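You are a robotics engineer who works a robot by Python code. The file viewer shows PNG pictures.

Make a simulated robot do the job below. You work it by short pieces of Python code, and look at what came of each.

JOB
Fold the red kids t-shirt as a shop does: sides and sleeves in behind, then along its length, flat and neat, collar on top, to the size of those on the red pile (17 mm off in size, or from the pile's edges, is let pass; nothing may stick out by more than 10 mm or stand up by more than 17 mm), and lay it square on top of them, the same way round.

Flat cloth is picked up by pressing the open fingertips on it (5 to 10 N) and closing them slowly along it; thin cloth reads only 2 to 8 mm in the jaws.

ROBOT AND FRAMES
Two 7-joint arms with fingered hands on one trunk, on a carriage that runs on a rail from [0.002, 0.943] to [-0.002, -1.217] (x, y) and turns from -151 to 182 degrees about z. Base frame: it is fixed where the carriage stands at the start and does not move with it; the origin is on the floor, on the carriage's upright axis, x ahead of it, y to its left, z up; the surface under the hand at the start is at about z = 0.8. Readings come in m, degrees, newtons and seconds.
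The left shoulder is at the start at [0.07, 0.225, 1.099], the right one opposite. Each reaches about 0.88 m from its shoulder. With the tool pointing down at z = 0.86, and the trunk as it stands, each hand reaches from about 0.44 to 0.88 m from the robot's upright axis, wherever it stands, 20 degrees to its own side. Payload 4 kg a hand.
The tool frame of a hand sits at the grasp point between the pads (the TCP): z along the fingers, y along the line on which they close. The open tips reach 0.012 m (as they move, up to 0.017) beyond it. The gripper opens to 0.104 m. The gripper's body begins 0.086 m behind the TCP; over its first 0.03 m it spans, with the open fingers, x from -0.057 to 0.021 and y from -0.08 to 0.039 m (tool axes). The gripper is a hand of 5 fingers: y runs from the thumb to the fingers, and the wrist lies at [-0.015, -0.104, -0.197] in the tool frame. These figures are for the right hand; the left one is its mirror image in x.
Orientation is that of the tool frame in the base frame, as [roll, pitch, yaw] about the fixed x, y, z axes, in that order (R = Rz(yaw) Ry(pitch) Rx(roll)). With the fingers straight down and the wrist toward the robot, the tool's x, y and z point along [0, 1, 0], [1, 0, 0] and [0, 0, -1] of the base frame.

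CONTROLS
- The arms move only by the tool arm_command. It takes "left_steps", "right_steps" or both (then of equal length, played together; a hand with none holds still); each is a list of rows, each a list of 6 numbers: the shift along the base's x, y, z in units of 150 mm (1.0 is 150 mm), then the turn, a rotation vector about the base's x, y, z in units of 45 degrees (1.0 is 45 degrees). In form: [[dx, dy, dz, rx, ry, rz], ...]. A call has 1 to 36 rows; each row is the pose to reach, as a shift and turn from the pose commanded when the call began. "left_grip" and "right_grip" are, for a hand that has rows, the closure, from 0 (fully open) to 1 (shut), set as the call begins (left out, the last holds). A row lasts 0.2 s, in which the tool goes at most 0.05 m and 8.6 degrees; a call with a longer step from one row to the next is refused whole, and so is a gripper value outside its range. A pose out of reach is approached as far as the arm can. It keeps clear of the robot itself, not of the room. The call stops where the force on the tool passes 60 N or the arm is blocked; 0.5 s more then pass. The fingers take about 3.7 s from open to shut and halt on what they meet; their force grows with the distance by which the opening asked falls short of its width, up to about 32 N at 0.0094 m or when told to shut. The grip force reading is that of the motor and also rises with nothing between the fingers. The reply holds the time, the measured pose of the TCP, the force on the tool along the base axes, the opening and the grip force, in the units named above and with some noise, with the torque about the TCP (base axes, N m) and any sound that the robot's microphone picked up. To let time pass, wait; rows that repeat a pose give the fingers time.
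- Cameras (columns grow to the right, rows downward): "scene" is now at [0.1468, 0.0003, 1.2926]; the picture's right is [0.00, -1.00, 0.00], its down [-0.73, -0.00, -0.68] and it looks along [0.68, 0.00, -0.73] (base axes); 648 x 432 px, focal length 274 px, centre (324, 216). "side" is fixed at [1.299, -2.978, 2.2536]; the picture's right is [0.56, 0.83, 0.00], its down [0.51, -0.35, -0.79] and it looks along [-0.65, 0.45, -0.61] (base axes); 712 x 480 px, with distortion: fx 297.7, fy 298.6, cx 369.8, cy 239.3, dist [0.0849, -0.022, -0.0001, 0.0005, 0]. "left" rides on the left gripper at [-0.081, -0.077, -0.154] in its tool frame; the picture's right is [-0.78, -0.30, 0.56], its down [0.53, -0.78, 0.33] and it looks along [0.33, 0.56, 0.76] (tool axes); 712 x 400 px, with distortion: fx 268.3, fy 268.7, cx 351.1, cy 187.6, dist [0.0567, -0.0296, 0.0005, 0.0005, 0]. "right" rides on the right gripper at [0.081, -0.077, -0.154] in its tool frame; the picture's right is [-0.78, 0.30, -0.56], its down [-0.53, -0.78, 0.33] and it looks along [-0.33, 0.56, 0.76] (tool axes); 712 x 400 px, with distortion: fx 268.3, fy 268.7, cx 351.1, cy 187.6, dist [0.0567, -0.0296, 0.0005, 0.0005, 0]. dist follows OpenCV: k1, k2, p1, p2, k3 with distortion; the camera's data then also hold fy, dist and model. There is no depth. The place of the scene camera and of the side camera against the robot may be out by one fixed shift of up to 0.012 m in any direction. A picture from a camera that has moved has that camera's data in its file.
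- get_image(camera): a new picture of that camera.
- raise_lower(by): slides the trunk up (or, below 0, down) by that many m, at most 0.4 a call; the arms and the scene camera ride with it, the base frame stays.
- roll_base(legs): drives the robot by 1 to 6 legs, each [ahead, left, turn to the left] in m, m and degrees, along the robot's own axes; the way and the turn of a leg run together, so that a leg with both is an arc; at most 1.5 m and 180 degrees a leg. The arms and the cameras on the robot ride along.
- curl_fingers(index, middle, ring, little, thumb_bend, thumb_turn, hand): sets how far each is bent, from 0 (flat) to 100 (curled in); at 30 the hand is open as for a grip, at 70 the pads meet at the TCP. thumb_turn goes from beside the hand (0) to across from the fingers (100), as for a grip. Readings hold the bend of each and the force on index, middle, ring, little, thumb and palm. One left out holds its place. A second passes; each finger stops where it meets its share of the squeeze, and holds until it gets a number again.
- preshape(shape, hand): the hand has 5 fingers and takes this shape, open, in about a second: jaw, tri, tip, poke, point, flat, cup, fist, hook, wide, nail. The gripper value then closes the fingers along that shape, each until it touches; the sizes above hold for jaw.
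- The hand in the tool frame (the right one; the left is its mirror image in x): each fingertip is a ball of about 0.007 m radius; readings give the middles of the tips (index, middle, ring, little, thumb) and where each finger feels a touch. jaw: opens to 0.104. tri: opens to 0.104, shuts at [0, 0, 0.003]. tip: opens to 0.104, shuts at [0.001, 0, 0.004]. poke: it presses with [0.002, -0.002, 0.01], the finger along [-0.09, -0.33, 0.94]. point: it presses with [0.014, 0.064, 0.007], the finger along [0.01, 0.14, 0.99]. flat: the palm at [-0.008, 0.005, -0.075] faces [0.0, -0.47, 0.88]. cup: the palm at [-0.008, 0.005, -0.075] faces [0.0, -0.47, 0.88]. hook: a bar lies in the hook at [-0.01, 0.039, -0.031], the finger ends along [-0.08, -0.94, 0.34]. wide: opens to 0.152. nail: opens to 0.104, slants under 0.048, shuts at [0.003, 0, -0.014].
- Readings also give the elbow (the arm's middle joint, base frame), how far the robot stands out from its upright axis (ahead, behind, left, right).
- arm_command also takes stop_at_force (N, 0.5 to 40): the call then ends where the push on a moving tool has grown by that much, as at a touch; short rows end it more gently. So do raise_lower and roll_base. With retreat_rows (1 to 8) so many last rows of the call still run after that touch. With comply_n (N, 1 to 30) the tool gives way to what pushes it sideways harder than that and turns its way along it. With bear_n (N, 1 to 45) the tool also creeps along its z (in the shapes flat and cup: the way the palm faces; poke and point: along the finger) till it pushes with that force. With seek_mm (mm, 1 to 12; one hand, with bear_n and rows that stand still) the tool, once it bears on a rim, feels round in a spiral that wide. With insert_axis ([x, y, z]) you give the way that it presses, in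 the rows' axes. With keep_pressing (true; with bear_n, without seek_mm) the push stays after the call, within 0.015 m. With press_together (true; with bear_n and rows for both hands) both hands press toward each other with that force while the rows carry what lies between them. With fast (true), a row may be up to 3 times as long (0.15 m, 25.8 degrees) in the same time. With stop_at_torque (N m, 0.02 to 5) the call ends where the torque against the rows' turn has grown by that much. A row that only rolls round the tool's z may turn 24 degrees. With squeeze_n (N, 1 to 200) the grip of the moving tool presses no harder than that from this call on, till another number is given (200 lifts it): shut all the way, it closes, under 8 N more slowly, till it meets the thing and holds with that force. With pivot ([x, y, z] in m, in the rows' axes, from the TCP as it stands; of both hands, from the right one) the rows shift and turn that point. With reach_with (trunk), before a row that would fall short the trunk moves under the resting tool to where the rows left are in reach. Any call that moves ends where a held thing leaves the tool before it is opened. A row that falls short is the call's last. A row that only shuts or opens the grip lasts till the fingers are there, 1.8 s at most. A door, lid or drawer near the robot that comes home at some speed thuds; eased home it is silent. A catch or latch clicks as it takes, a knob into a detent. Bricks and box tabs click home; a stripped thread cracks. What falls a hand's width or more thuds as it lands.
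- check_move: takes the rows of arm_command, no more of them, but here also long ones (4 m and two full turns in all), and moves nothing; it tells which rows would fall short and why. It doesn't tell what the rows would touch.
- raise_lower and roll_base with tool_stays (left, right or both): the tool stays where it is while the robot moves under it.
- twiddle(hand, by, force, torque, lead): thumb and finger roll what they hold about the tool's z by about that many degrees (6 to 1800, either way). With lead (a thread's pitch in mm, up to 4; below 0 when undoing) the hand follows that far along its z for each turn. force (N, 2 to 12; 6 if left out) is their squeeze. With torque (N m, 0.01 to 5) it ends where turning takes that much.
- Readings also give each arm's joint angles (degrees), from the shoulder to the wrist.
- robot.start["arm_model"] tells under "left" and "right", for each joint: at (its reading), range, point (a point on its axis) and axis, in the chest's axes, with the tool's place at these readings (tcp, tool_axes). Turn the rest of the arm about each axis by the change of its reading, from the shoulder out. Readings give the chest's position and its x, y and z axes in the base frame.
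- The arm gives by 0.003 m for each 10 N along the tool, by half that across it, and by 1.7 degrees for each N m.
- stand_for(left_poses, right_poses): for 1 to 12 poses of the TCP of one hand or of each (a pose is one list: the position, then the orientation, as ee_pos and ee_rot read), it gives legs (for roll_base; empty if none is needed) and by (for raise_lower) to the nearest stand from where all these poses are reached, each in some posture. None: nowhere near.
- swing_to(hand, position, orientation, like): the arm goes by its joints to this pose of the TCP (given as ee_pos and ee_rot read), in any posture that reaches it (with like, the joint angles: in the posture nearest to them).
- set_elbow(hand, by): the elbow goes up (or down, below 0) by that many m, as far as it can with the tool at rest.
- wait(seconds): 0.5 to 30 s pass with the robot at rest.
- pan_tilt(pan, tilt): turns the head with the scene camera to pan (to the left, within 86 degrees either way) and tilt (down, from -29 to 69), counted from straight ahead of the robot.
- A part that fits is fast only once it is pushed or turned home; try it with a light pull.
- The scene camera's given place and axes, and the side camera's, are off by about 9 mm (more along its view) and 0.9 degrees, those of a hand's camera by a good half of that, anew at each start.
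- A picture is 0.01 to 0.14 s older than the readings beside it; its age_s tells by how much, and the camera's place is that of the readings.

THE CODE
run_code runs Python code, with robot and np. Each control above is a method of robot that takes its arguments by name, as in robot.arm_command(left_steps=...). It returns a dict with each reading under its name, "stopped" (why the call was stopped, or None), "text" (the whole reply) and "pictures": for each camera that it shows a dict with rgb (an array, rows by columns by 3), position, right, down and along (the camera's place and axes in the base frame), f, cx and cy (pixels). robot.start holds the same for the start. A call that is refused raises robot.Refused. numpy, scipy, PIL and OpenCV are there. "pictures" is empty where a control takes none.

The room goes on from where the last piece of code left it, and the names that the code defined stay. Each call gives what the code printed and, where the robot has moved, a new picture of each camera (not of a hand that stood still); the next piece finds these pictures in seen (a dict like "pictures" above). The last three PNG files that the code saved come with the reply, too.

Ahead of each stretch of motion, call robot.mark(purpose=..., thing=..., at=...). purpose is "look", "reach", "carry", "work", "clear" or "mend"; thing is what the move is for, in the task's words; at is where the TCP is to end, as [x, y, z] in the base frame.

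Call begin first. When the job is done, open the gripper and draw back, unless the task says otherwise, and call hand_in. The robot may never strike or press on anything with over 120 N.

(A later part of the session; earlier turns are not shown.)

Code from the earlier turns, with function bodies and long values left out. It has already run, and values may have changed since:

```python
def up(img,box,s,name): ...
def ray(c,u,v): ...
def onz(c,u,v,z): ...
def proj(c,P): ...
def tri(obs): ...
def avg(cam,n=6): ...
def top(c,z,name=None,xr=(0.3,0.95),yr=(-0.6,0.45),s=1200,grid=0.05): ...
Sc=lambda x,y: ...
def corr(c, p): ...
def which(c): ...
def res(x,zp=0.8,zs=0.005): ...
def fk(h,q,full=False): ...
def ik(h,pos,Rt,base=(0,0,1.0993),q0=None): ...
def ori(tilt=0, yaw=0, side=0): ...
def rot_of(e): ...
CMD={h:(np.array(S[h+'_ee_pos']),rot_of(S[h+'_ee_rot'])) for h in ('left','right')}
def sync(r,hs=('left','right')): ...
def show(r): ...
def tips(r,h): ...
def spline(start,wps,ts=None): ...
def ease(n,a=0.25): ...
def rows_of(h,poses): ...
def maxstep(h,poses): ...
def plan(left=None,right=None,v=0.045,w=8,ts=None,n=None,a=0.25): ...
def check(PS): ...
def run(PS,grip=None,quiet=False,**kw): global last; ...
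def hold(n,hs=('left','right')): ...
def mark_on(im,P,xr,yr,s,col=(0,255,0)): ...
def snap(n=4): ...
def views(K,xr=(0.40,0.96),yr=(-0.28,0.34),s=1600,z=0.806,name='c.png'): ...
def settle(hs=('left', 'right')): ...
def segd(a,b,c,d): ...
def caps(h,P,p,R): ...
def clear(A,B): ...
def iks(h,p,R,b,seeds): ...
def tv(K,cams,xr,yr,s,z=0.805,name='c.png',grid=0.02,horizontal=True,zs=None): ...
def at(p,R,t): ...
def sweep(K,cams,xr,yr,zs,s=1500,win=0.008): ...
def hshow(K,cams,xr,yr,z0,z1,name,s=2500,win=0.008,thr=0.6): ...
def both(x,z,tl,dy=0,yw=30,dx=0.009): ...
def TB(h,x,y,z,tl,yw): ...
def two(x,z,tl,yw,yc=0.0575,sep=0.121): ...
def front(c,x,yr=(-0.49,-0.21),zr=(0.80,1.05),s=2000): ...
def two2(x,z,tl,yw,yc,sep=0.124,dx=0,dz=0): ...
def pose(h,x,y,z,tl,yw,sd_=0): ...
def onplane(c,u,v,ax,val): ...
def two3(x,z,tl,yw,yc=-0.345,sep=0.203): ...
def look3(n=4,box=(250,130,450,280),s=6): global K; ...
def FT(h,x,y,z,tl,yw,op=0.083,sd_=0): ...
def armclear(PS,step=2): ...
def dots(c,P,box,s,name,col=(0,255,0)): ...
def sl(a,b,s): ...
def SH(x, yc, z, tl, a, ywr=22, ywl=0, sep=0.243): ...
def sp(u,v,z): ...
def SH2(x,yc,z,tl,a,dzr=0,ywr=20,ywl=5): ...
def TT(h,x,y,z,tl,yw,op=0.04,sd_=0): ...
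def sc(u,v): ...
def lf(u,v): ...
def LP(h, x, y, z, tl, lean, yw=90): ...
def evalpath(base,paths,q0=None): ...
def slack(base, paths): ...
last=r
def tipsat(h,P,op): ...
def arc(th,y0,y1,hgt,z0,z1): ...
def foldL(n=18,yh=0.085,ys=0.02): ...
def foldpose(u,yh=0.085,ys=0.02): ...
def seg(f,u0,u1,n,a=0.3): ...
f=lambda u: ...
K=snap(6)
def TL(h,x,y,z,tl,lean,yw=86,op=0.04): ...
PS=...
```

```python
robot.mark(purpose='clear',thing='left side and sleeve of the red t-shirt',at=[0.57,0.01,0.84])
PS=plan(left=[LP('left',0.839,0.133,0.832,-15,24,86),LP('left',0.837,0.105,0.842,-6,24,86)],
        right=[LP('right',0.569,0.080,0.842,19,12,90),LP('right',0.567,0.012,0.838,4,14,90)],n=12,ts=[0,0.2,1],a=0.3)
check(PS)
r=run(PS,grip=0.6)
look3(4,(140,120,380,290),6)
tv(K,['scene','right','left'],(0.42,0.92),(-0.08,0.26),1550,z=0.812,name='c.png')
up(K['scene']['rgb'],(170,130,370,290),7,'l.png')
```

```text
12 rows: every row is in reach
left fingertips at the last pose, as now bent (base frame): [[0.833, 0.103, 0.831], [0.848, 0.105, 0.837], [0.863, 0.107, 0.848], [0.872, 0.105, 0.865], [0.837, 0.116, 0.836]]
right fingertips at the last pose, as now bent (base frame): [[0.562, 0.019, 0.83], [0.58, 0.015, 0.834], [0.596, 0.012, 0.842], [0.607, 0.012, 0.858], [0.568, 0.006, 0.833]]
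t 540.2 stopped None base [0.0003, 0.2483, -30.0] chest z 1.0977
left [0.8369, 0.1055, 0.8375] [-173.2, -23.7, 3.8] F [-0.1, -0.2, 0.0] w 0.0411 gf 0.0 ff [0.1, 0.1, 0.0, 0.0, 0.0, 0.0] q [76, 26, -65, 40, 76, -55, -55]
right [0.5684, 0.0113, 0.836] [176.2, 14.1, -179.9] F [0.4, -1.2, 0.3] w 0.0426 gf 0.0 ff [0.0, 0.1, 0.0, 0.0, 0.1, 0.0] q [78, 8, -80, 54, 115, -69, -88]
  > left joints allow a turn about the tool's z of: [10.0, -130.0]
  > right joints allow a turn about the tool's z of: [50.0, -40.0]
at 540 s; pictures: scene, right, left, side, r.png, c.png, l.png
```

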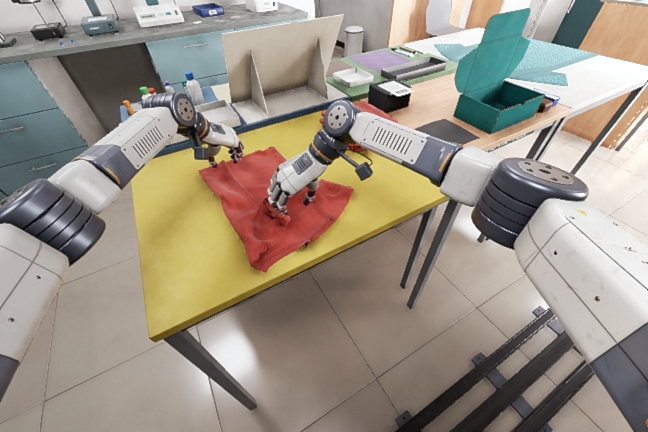

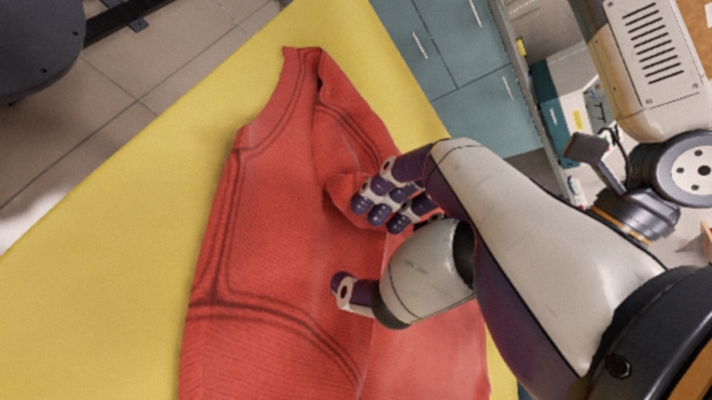

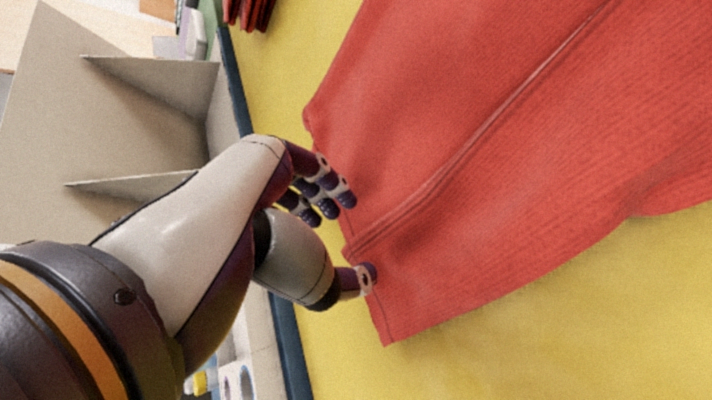

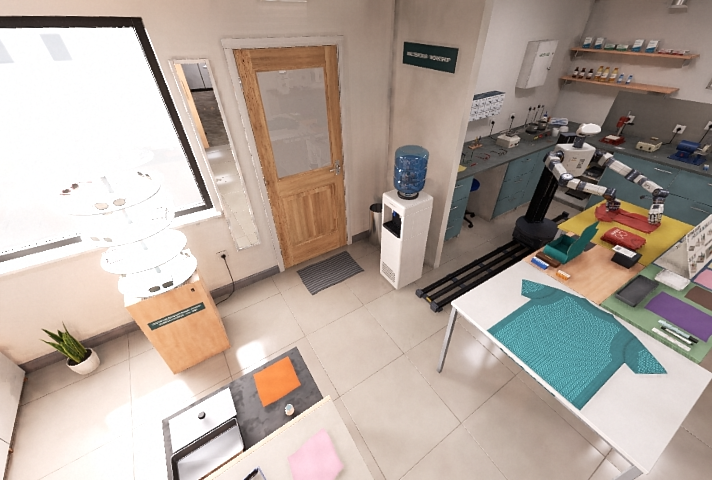

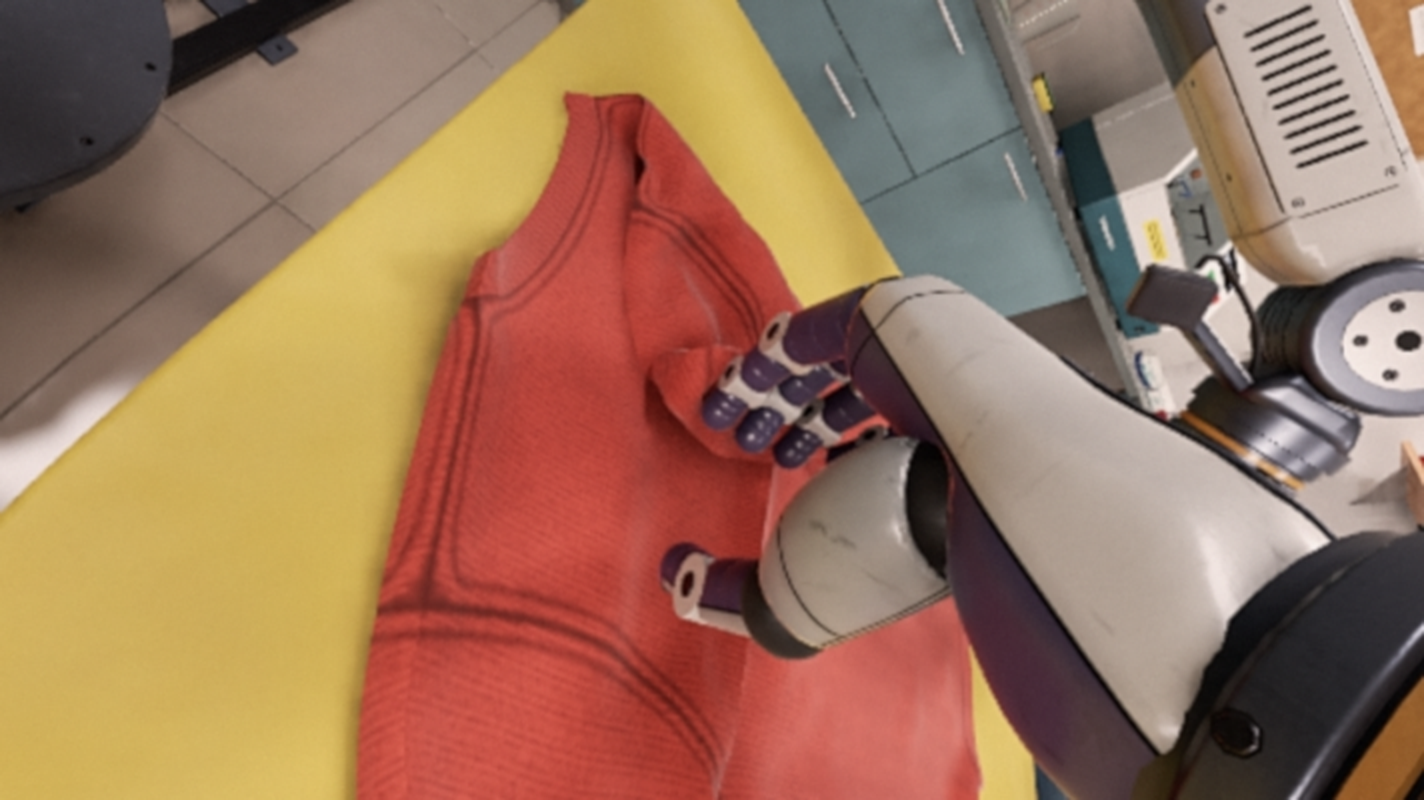

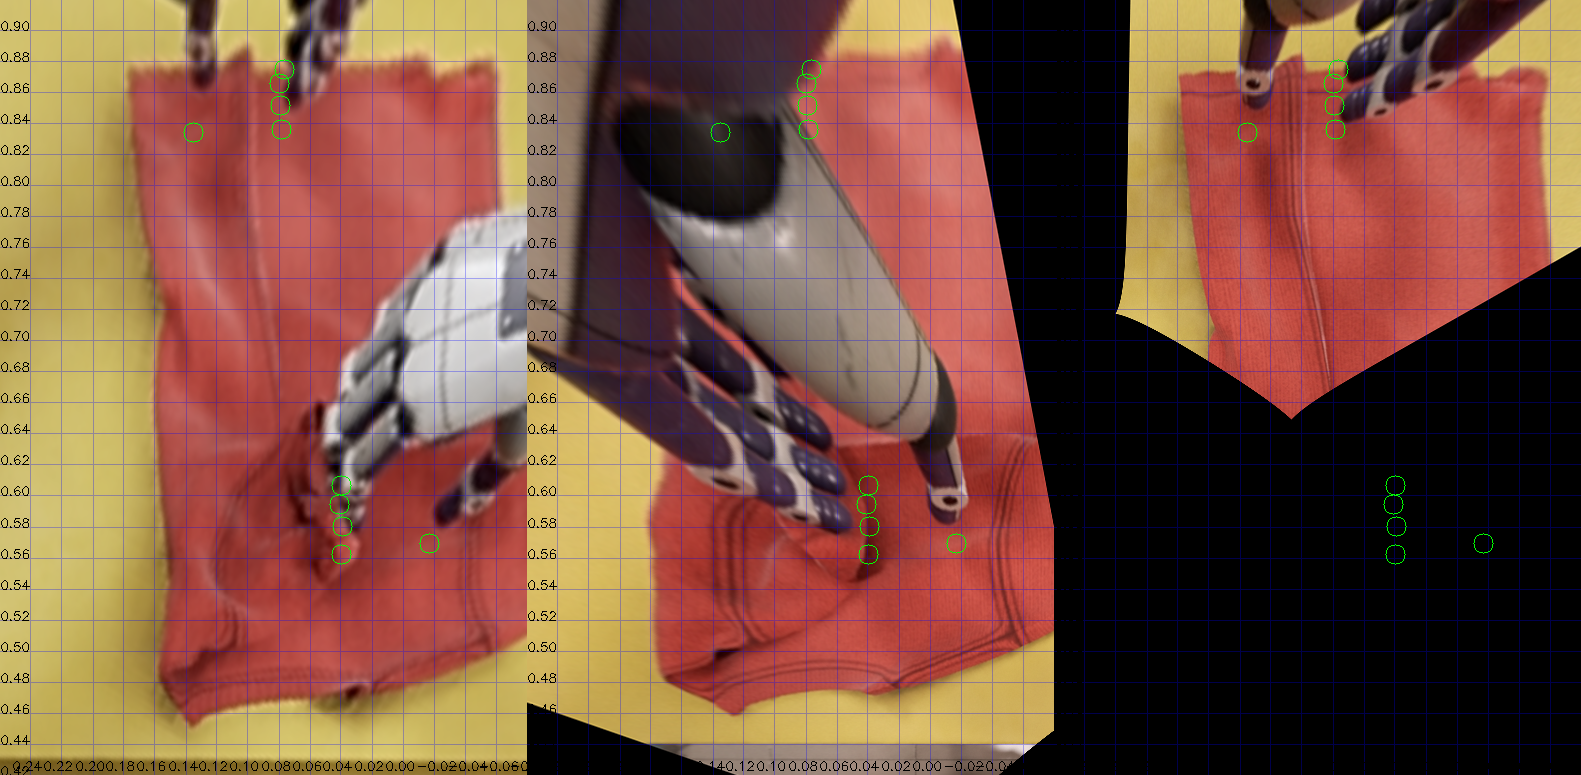

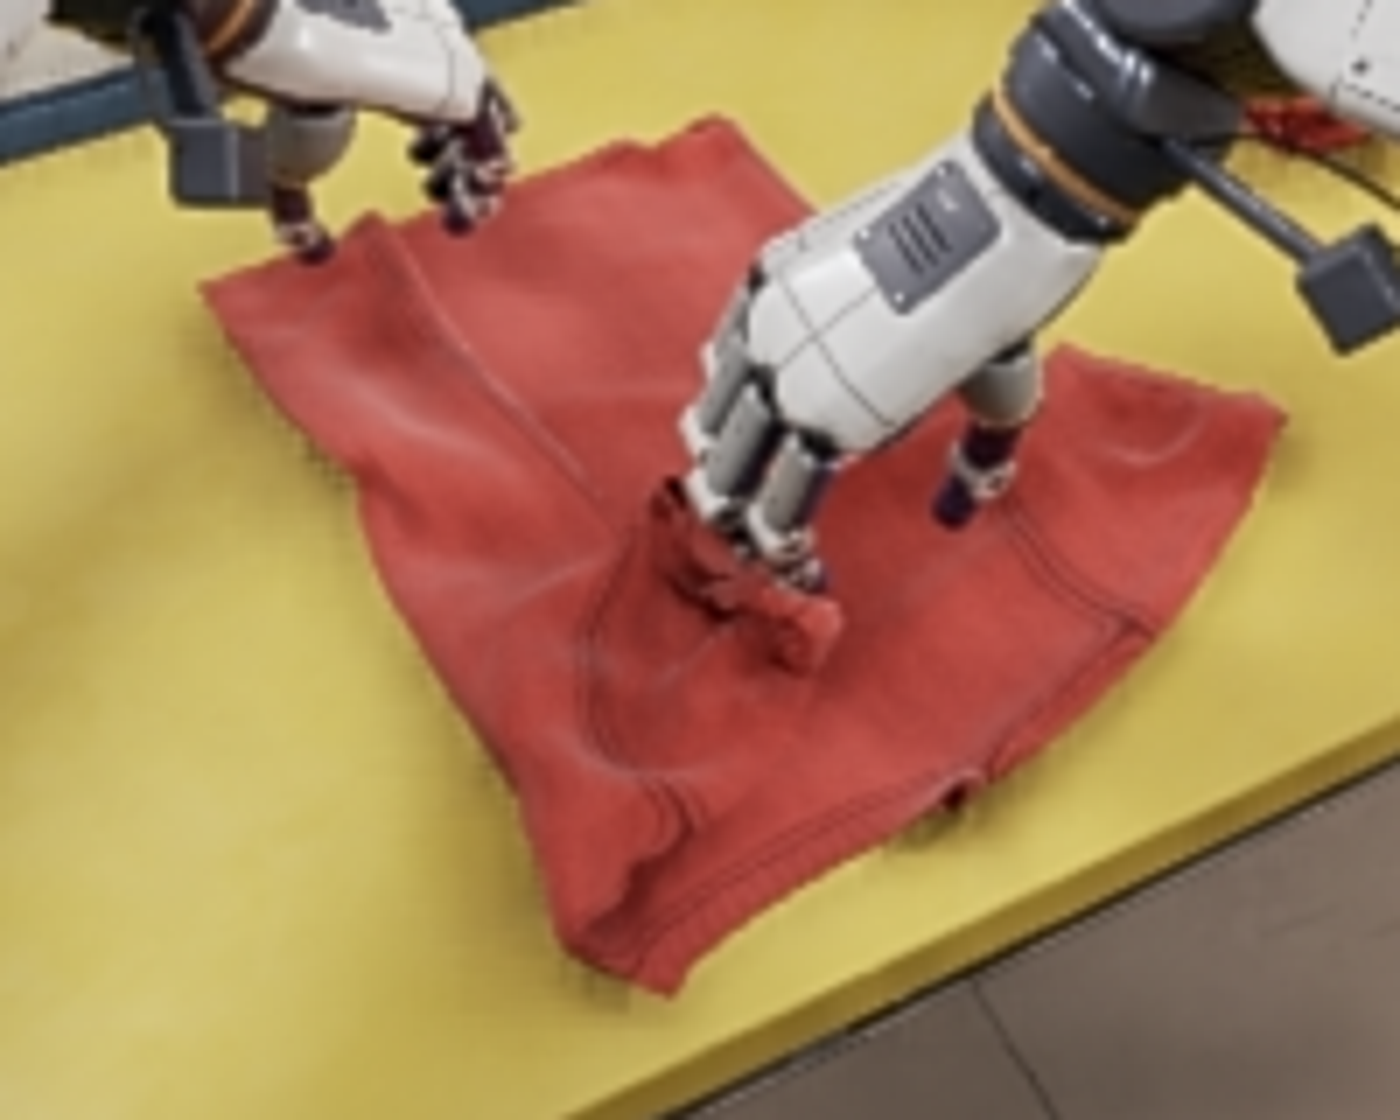

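```python
robot.mark(purpose='mend',thing='left cuff of the red t-shirt',at=[0.572,-0.02,0.825])
PS=plan(left=[LP('left',0.815,0.14,0.895,0,20,80)],right=[LP('right',0.568,0.012,0.862,2,12,90),LP('right',0.570,0.045,0.876,0,8,88),LP('right',0.572,0.078,0.868,-4,5,86)],v=0.025,w=6)
print(armclear(PS))
r=run(PS)
look3(6,(140,120,380,290),6)
tv(K,['scene','right'],(0.44,0.76),(-0.06,0.20),2800,z=0.815,name='c.png')
up(K['scene']['rgb'],(200,170,340,280),10,'l.png')
```

```text
[np.float64(0.127), np.float64(0.113), np.float64(0.092), np.float64(0.09)]
t 541.9 stopped None base [0.0003, 0.2483, -30.0] chest z 1.0972
left [0.8142, 0.1403, 0.8904] [-179.5, -19.8, 9.7] F [0.3, -0.6, 0.0] w 0.0411 gf 0.0 ff [0.0, 0.0, 0.0, 0.1, 0.0, 0.0] q [77, 39, -65, 58, 80, -58, -43]
right [0.5729, 0.0772, 0.8664] [-176.0, 5.1, 176.0] F [0.1, -1.4, 0.4] w 0.0426 gf 0.1 ff [0.1, 0.1, 0.1, 0.0, 0.0, 0.1] q [85, -3, -86, 50, 112, -72, -70]
  > left joints allow a turn about the tool's z of: [30.0, -150.0]
  > right joints allow a turn about the tool's z of: [160.0, -20.0]
at 542 s; pictures: scene, right, left, side, r.png, c.png, l.png
```

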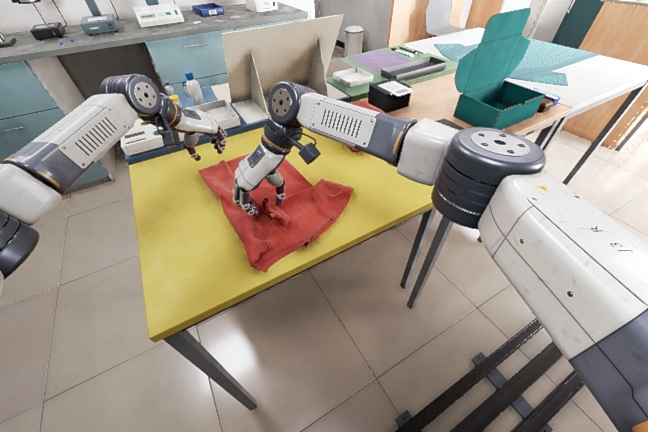

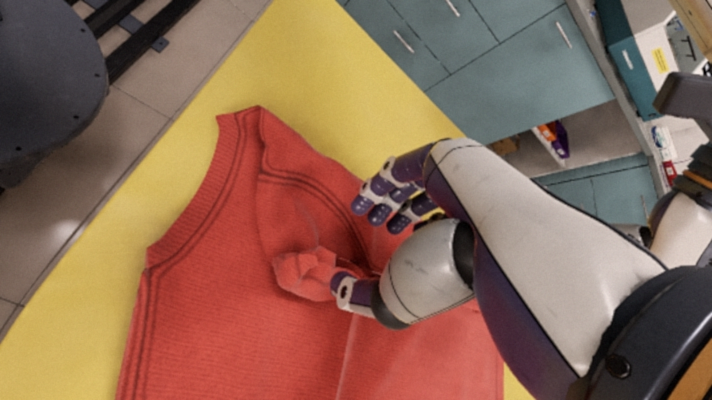

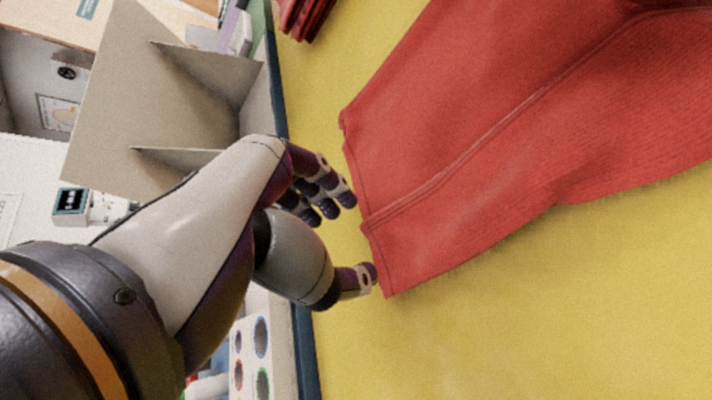

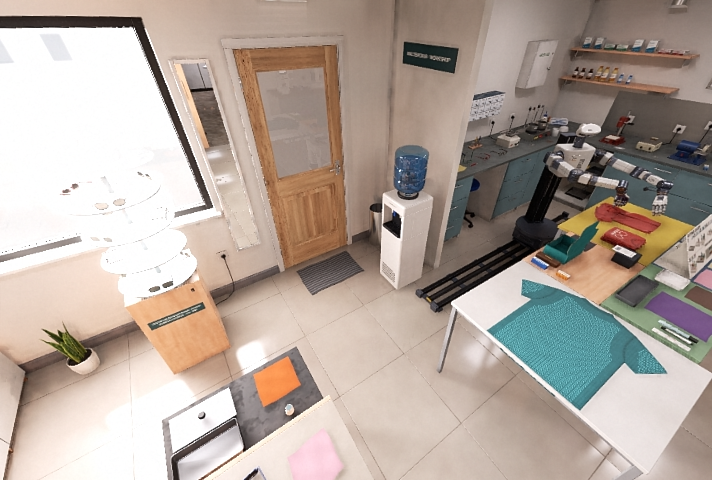

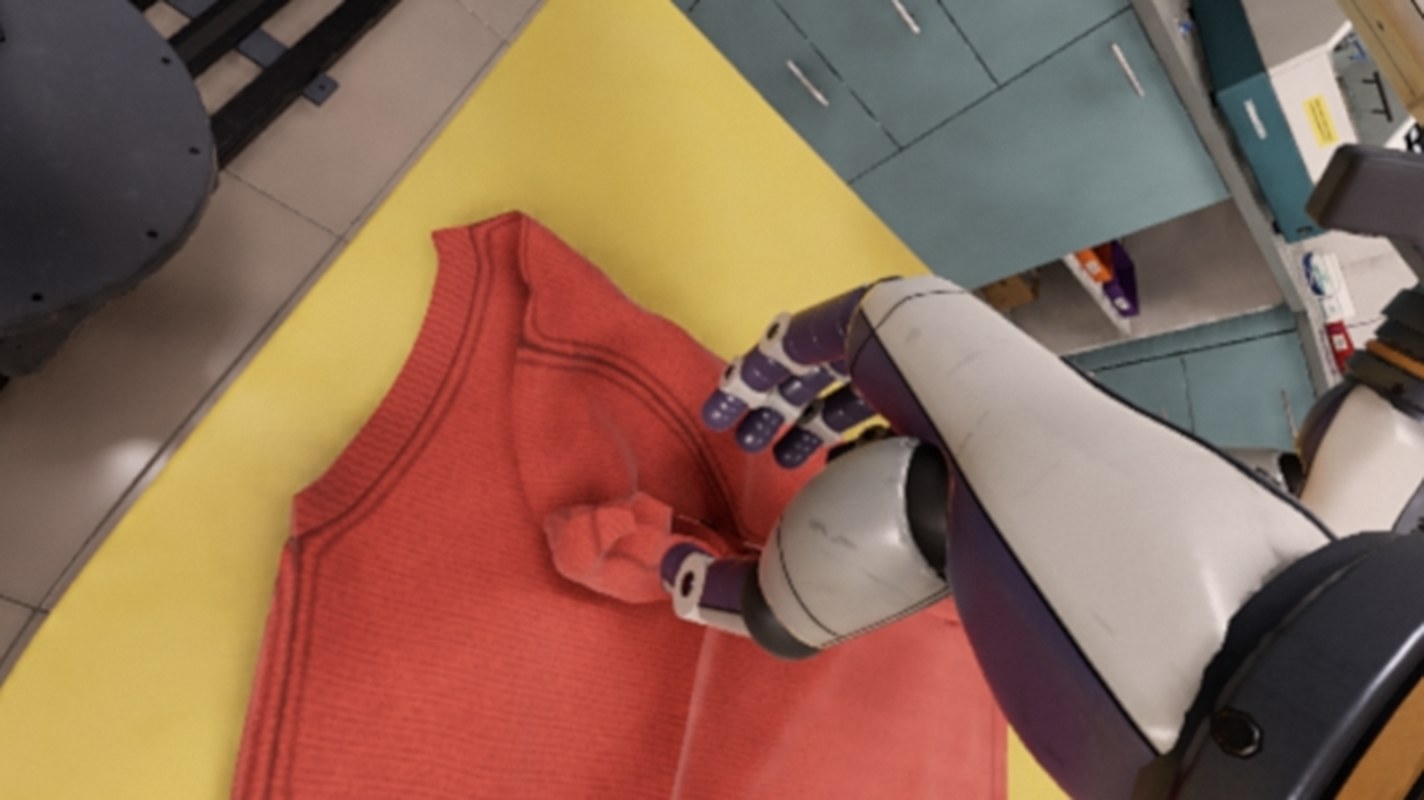

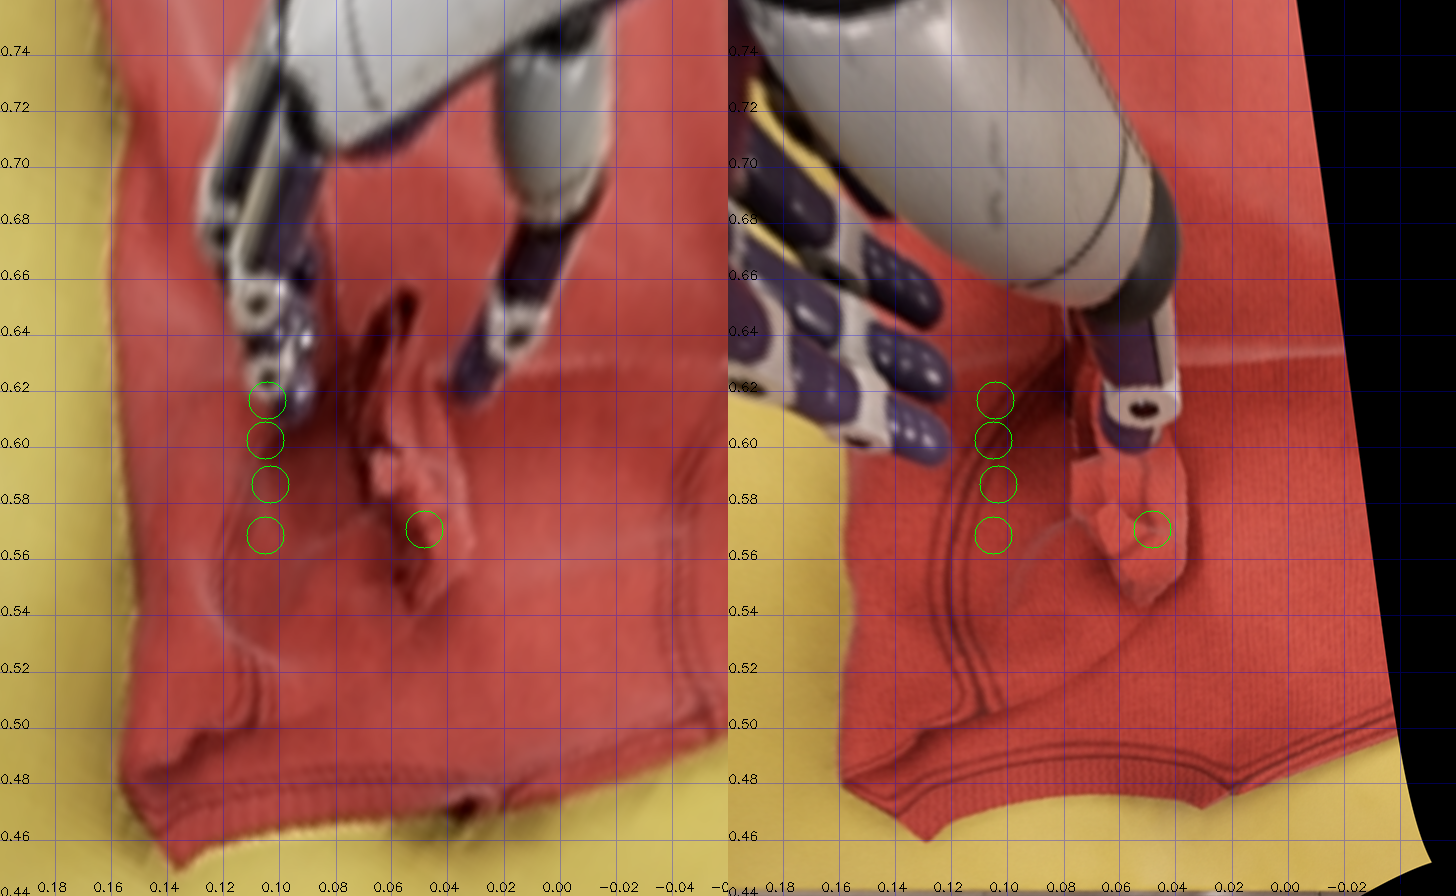

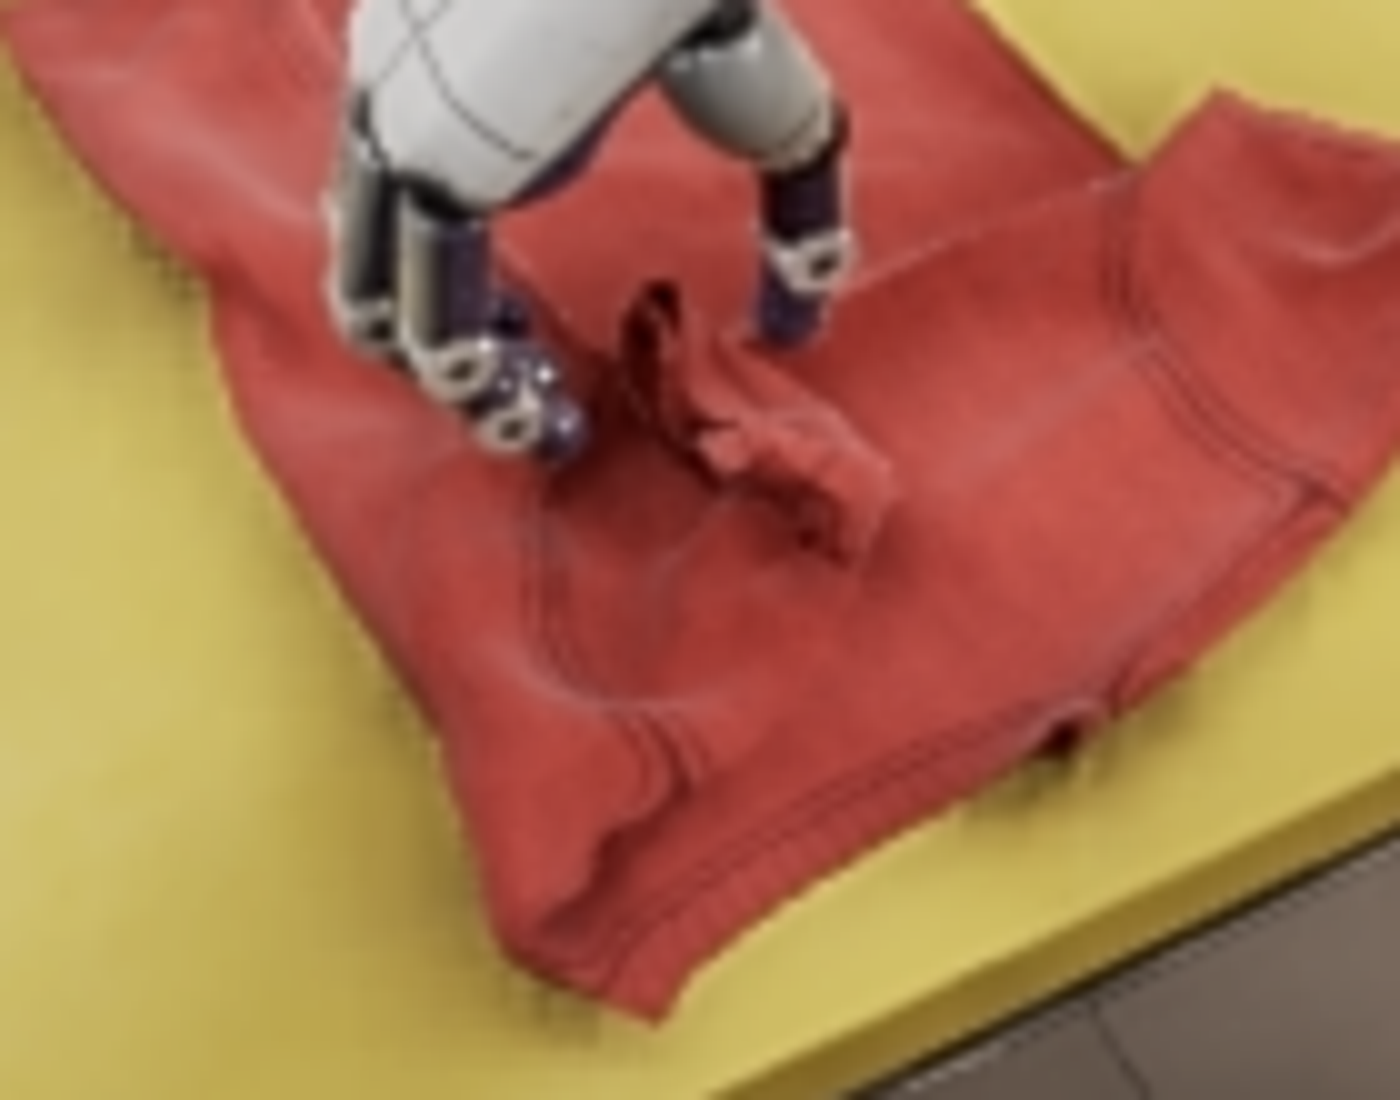

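```python
def FL(h,x,y,z,tl,lean,yw=90,op=0.042): return FT(h,x,y,z,tl,yw,op,-lean)
dz=CMD['right'][0][2]-last['right_ee_pos'][2];print(dz)
W=[FL('right',0.575,0.104,0.842+dz,-20,0,86),FL('right',0.575,0.092,0.8225+dz,-25,-3,86),FL('right',0.575,0.06,0.8195+dz,-20,-2,88),FL('right',0.575,0.025,0.8185+dz,-12,0,90),FL('right',0.575,-0.012,0.8185+dz,-8,3,90)]
PS=plan(right=W,v=0.012,w=6)
check(PS);print(armclear(PS))
print(np.round([tipsat('right',p,0.042)[[0,2,3]].ravel() for p in PS['right']],3))
```

```text
0.0016000000000000458
30 rows: every row is in reach
right fingertips at the last pose, as now bent (base frame): [[0.568, -0.013, 0.818], [0.585, -0.013, 0.82], [0.601, -0.011, 0.823], [0.616, -0.009, 0.836], [0.573, -0.069, 0.827]]
[np.float64(0.09), np.float64(0.089), np.float64(0.087), np.float64(0.086), np.float64(0.084), np.float64(0.083), np.float64(0.075), np.float64(0.074), np.float64(0.091), np.float64(0.119), np.float64(0.14), np.float64(0.155), np.float64(0.171), np.float64(0.184), np.float64(0.192), np.float64(0.194)]
[[ 0.568  0.107  0.861  0.602  0.105  0.868  0.57   0.049  0.867]
 [ 0.568  0.107  0.861  0.602  0.105  0.868  0.57   0.049  0.867]
 [ 0.568  0.107  0.861  0.602  0.105  0.867  0.57   0.049  0.868]
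 [ 0.568  0.107  0.86   0.602  0.105  0.866  0.569  0.049  0.868]
 [ 0.568  0.107  0.859  0.601  0.105  0.865  0.569  0.049  0.868]
 [ 0.568  0.107  0.857  0.601  0.105  0.864  0.569  0.05   0.869]
 [ 0.567  0.107  0.856  0.601  0.105  0.862  0.569  0.05   0.868]
 [ 0.567  0.106  0.854  0.601  0.105  0.859  0.569  0.05   0.868]
 [ 0.567  0.106  0.852  0.601  0.105  0.857  0.569  0.05   0.868]
 [ 0.567  0.106  0.849  0.601  0.105  0.854  0.569  0.05   0.867]
 [ 0.567  0.106  0.847  0.601  0.104  0.851  0.569  0.05   0.866]
 [ 0.567  0.105  0.844  0.601  0.104  0.848  0.569  0.051  0.865]
 [ 0.566  0.104  0.84   0.601  0.103  0.843  0.569  0.05   0.862]
 [ 0.566  0.1    0.833  0.601  0.1    0.835  0.569  0.047  0.856]
 [ 0.567  0.095  0.826  0.601  0.095  0.828  0.57   0.043  0.851]
 [ 0.567  0.09   0.823  0.601  0.089  0.825  0.57   0.037  0.848]
 [ 0.567  0.08   0.822  0.601  0.079  0.824  0.571  0.027  0.846]
 [ 0.567  0.068  0.822  0.601  0.068  0.824  0.571  0.014  0.843]
 [ 0.567  0.059  0.821  0.601  0.059  0.824  0.571  0.004  0.841]
 [ 0.566  0.051  0.821  0.601  0.051  0.824  0.572 -0.004  0.839]
 [ 0.566  0.044  0.82   0.601  0.045  0.824  0.572 -0.012  0.837]
 [ 0.566  0.037  0.82   0.6    0.038  0.824  0.572 -0.019  0.835]
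 [ 0.566  0.029  0.82   0.6    0.03   0.824  0.572 -0.027  0.834]
 [ 0.567  0.021  0.82   0.601  0.022  0.824  0.572 -0.036  0.832]
 [ 0.567  0.013  0.82   0.601  0.013  0.824  0.572 -0.044  0.831]
 [ 0.567  0.005  0.82   0.6    0.006  0.825  0.572 -0.052  0.83 ]
 [ 0.567 -0.001  0.82   0.6   -0.     0.825  0.572 -0.058  0.83 ]
 [ 0.567 -0.006  0.82   0.6   -0.005  0.825  0.572 -0.063  0.829]
 [ 0.567 -0.009  0.82   0.6   -0.009  0.825  0.572 -0.067  0.829]
 [ 0.567 -0.012  0.82   0.6   -0.011  0.825  0.572 -0.069  0.829]]
at 542 s; pictures: scene, side
```

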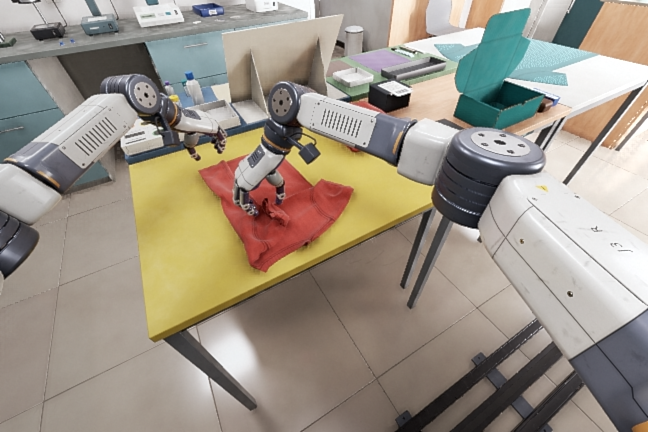

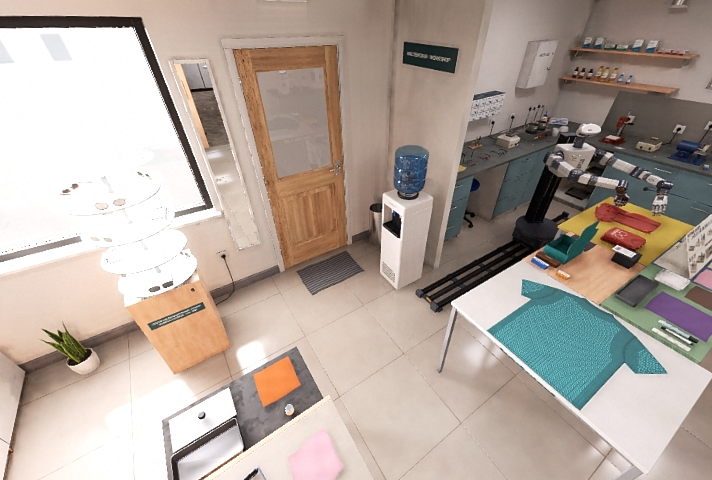

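```python
W=[FL('right',0.572,0.104,0.842+dz,-20,0,86),FL('right',0.572,0.092,0.8225+dz,-25,-3,86),FL('right',0.572,0.06,0.8195+dz,-20,-2,88),FL('right',0.572,0.03,0.8190+dz,-13,0,90),FL('right',0.572,0.0,0.8190+dz,-8,3,90)]
PS=plan(right=W,v=0.017,w=7)
r=run(PS)
look3(5,(140,120,380,290),6)
tv(K,['scene','right'],(0.44,0.76),(-0.06,0.20),2800,z=0.815,name='c.png')
up(K['scene']['rgb'],(200,170,340,280),10,'l.png')
```

```text
t 546.4 stopped None base [0.0003, 0.2483, -30.0] chest z 1.097
left [0.8145, 0.1406, 0.8905] [-179.5, -19.8, 9.7] F [0.0, -0.4, -0.1] w 0.0411 gf 0.0 ff [0.1, 0.0, 0.0, 0.0, 0.0, 0.1] q [77, 38, -65, 57, 80, -58, -43]
right [0.5703, -0.0276, 0.8263] [-171.9, 3.1, 179.8] F [0.3, -1.3, 0.2] w 0.0426 gf 0.1 ff [0.0, 0.0, 0.0, 0.0, 0.0, 0.1] q [83, -1, -87, 36, 112, -81, -87]
  > right joints allow a turn about the tool's z of: [190.0, -10.0]
at 546 s; pictures: scene, right, side, r.png, c.png, l.png
```

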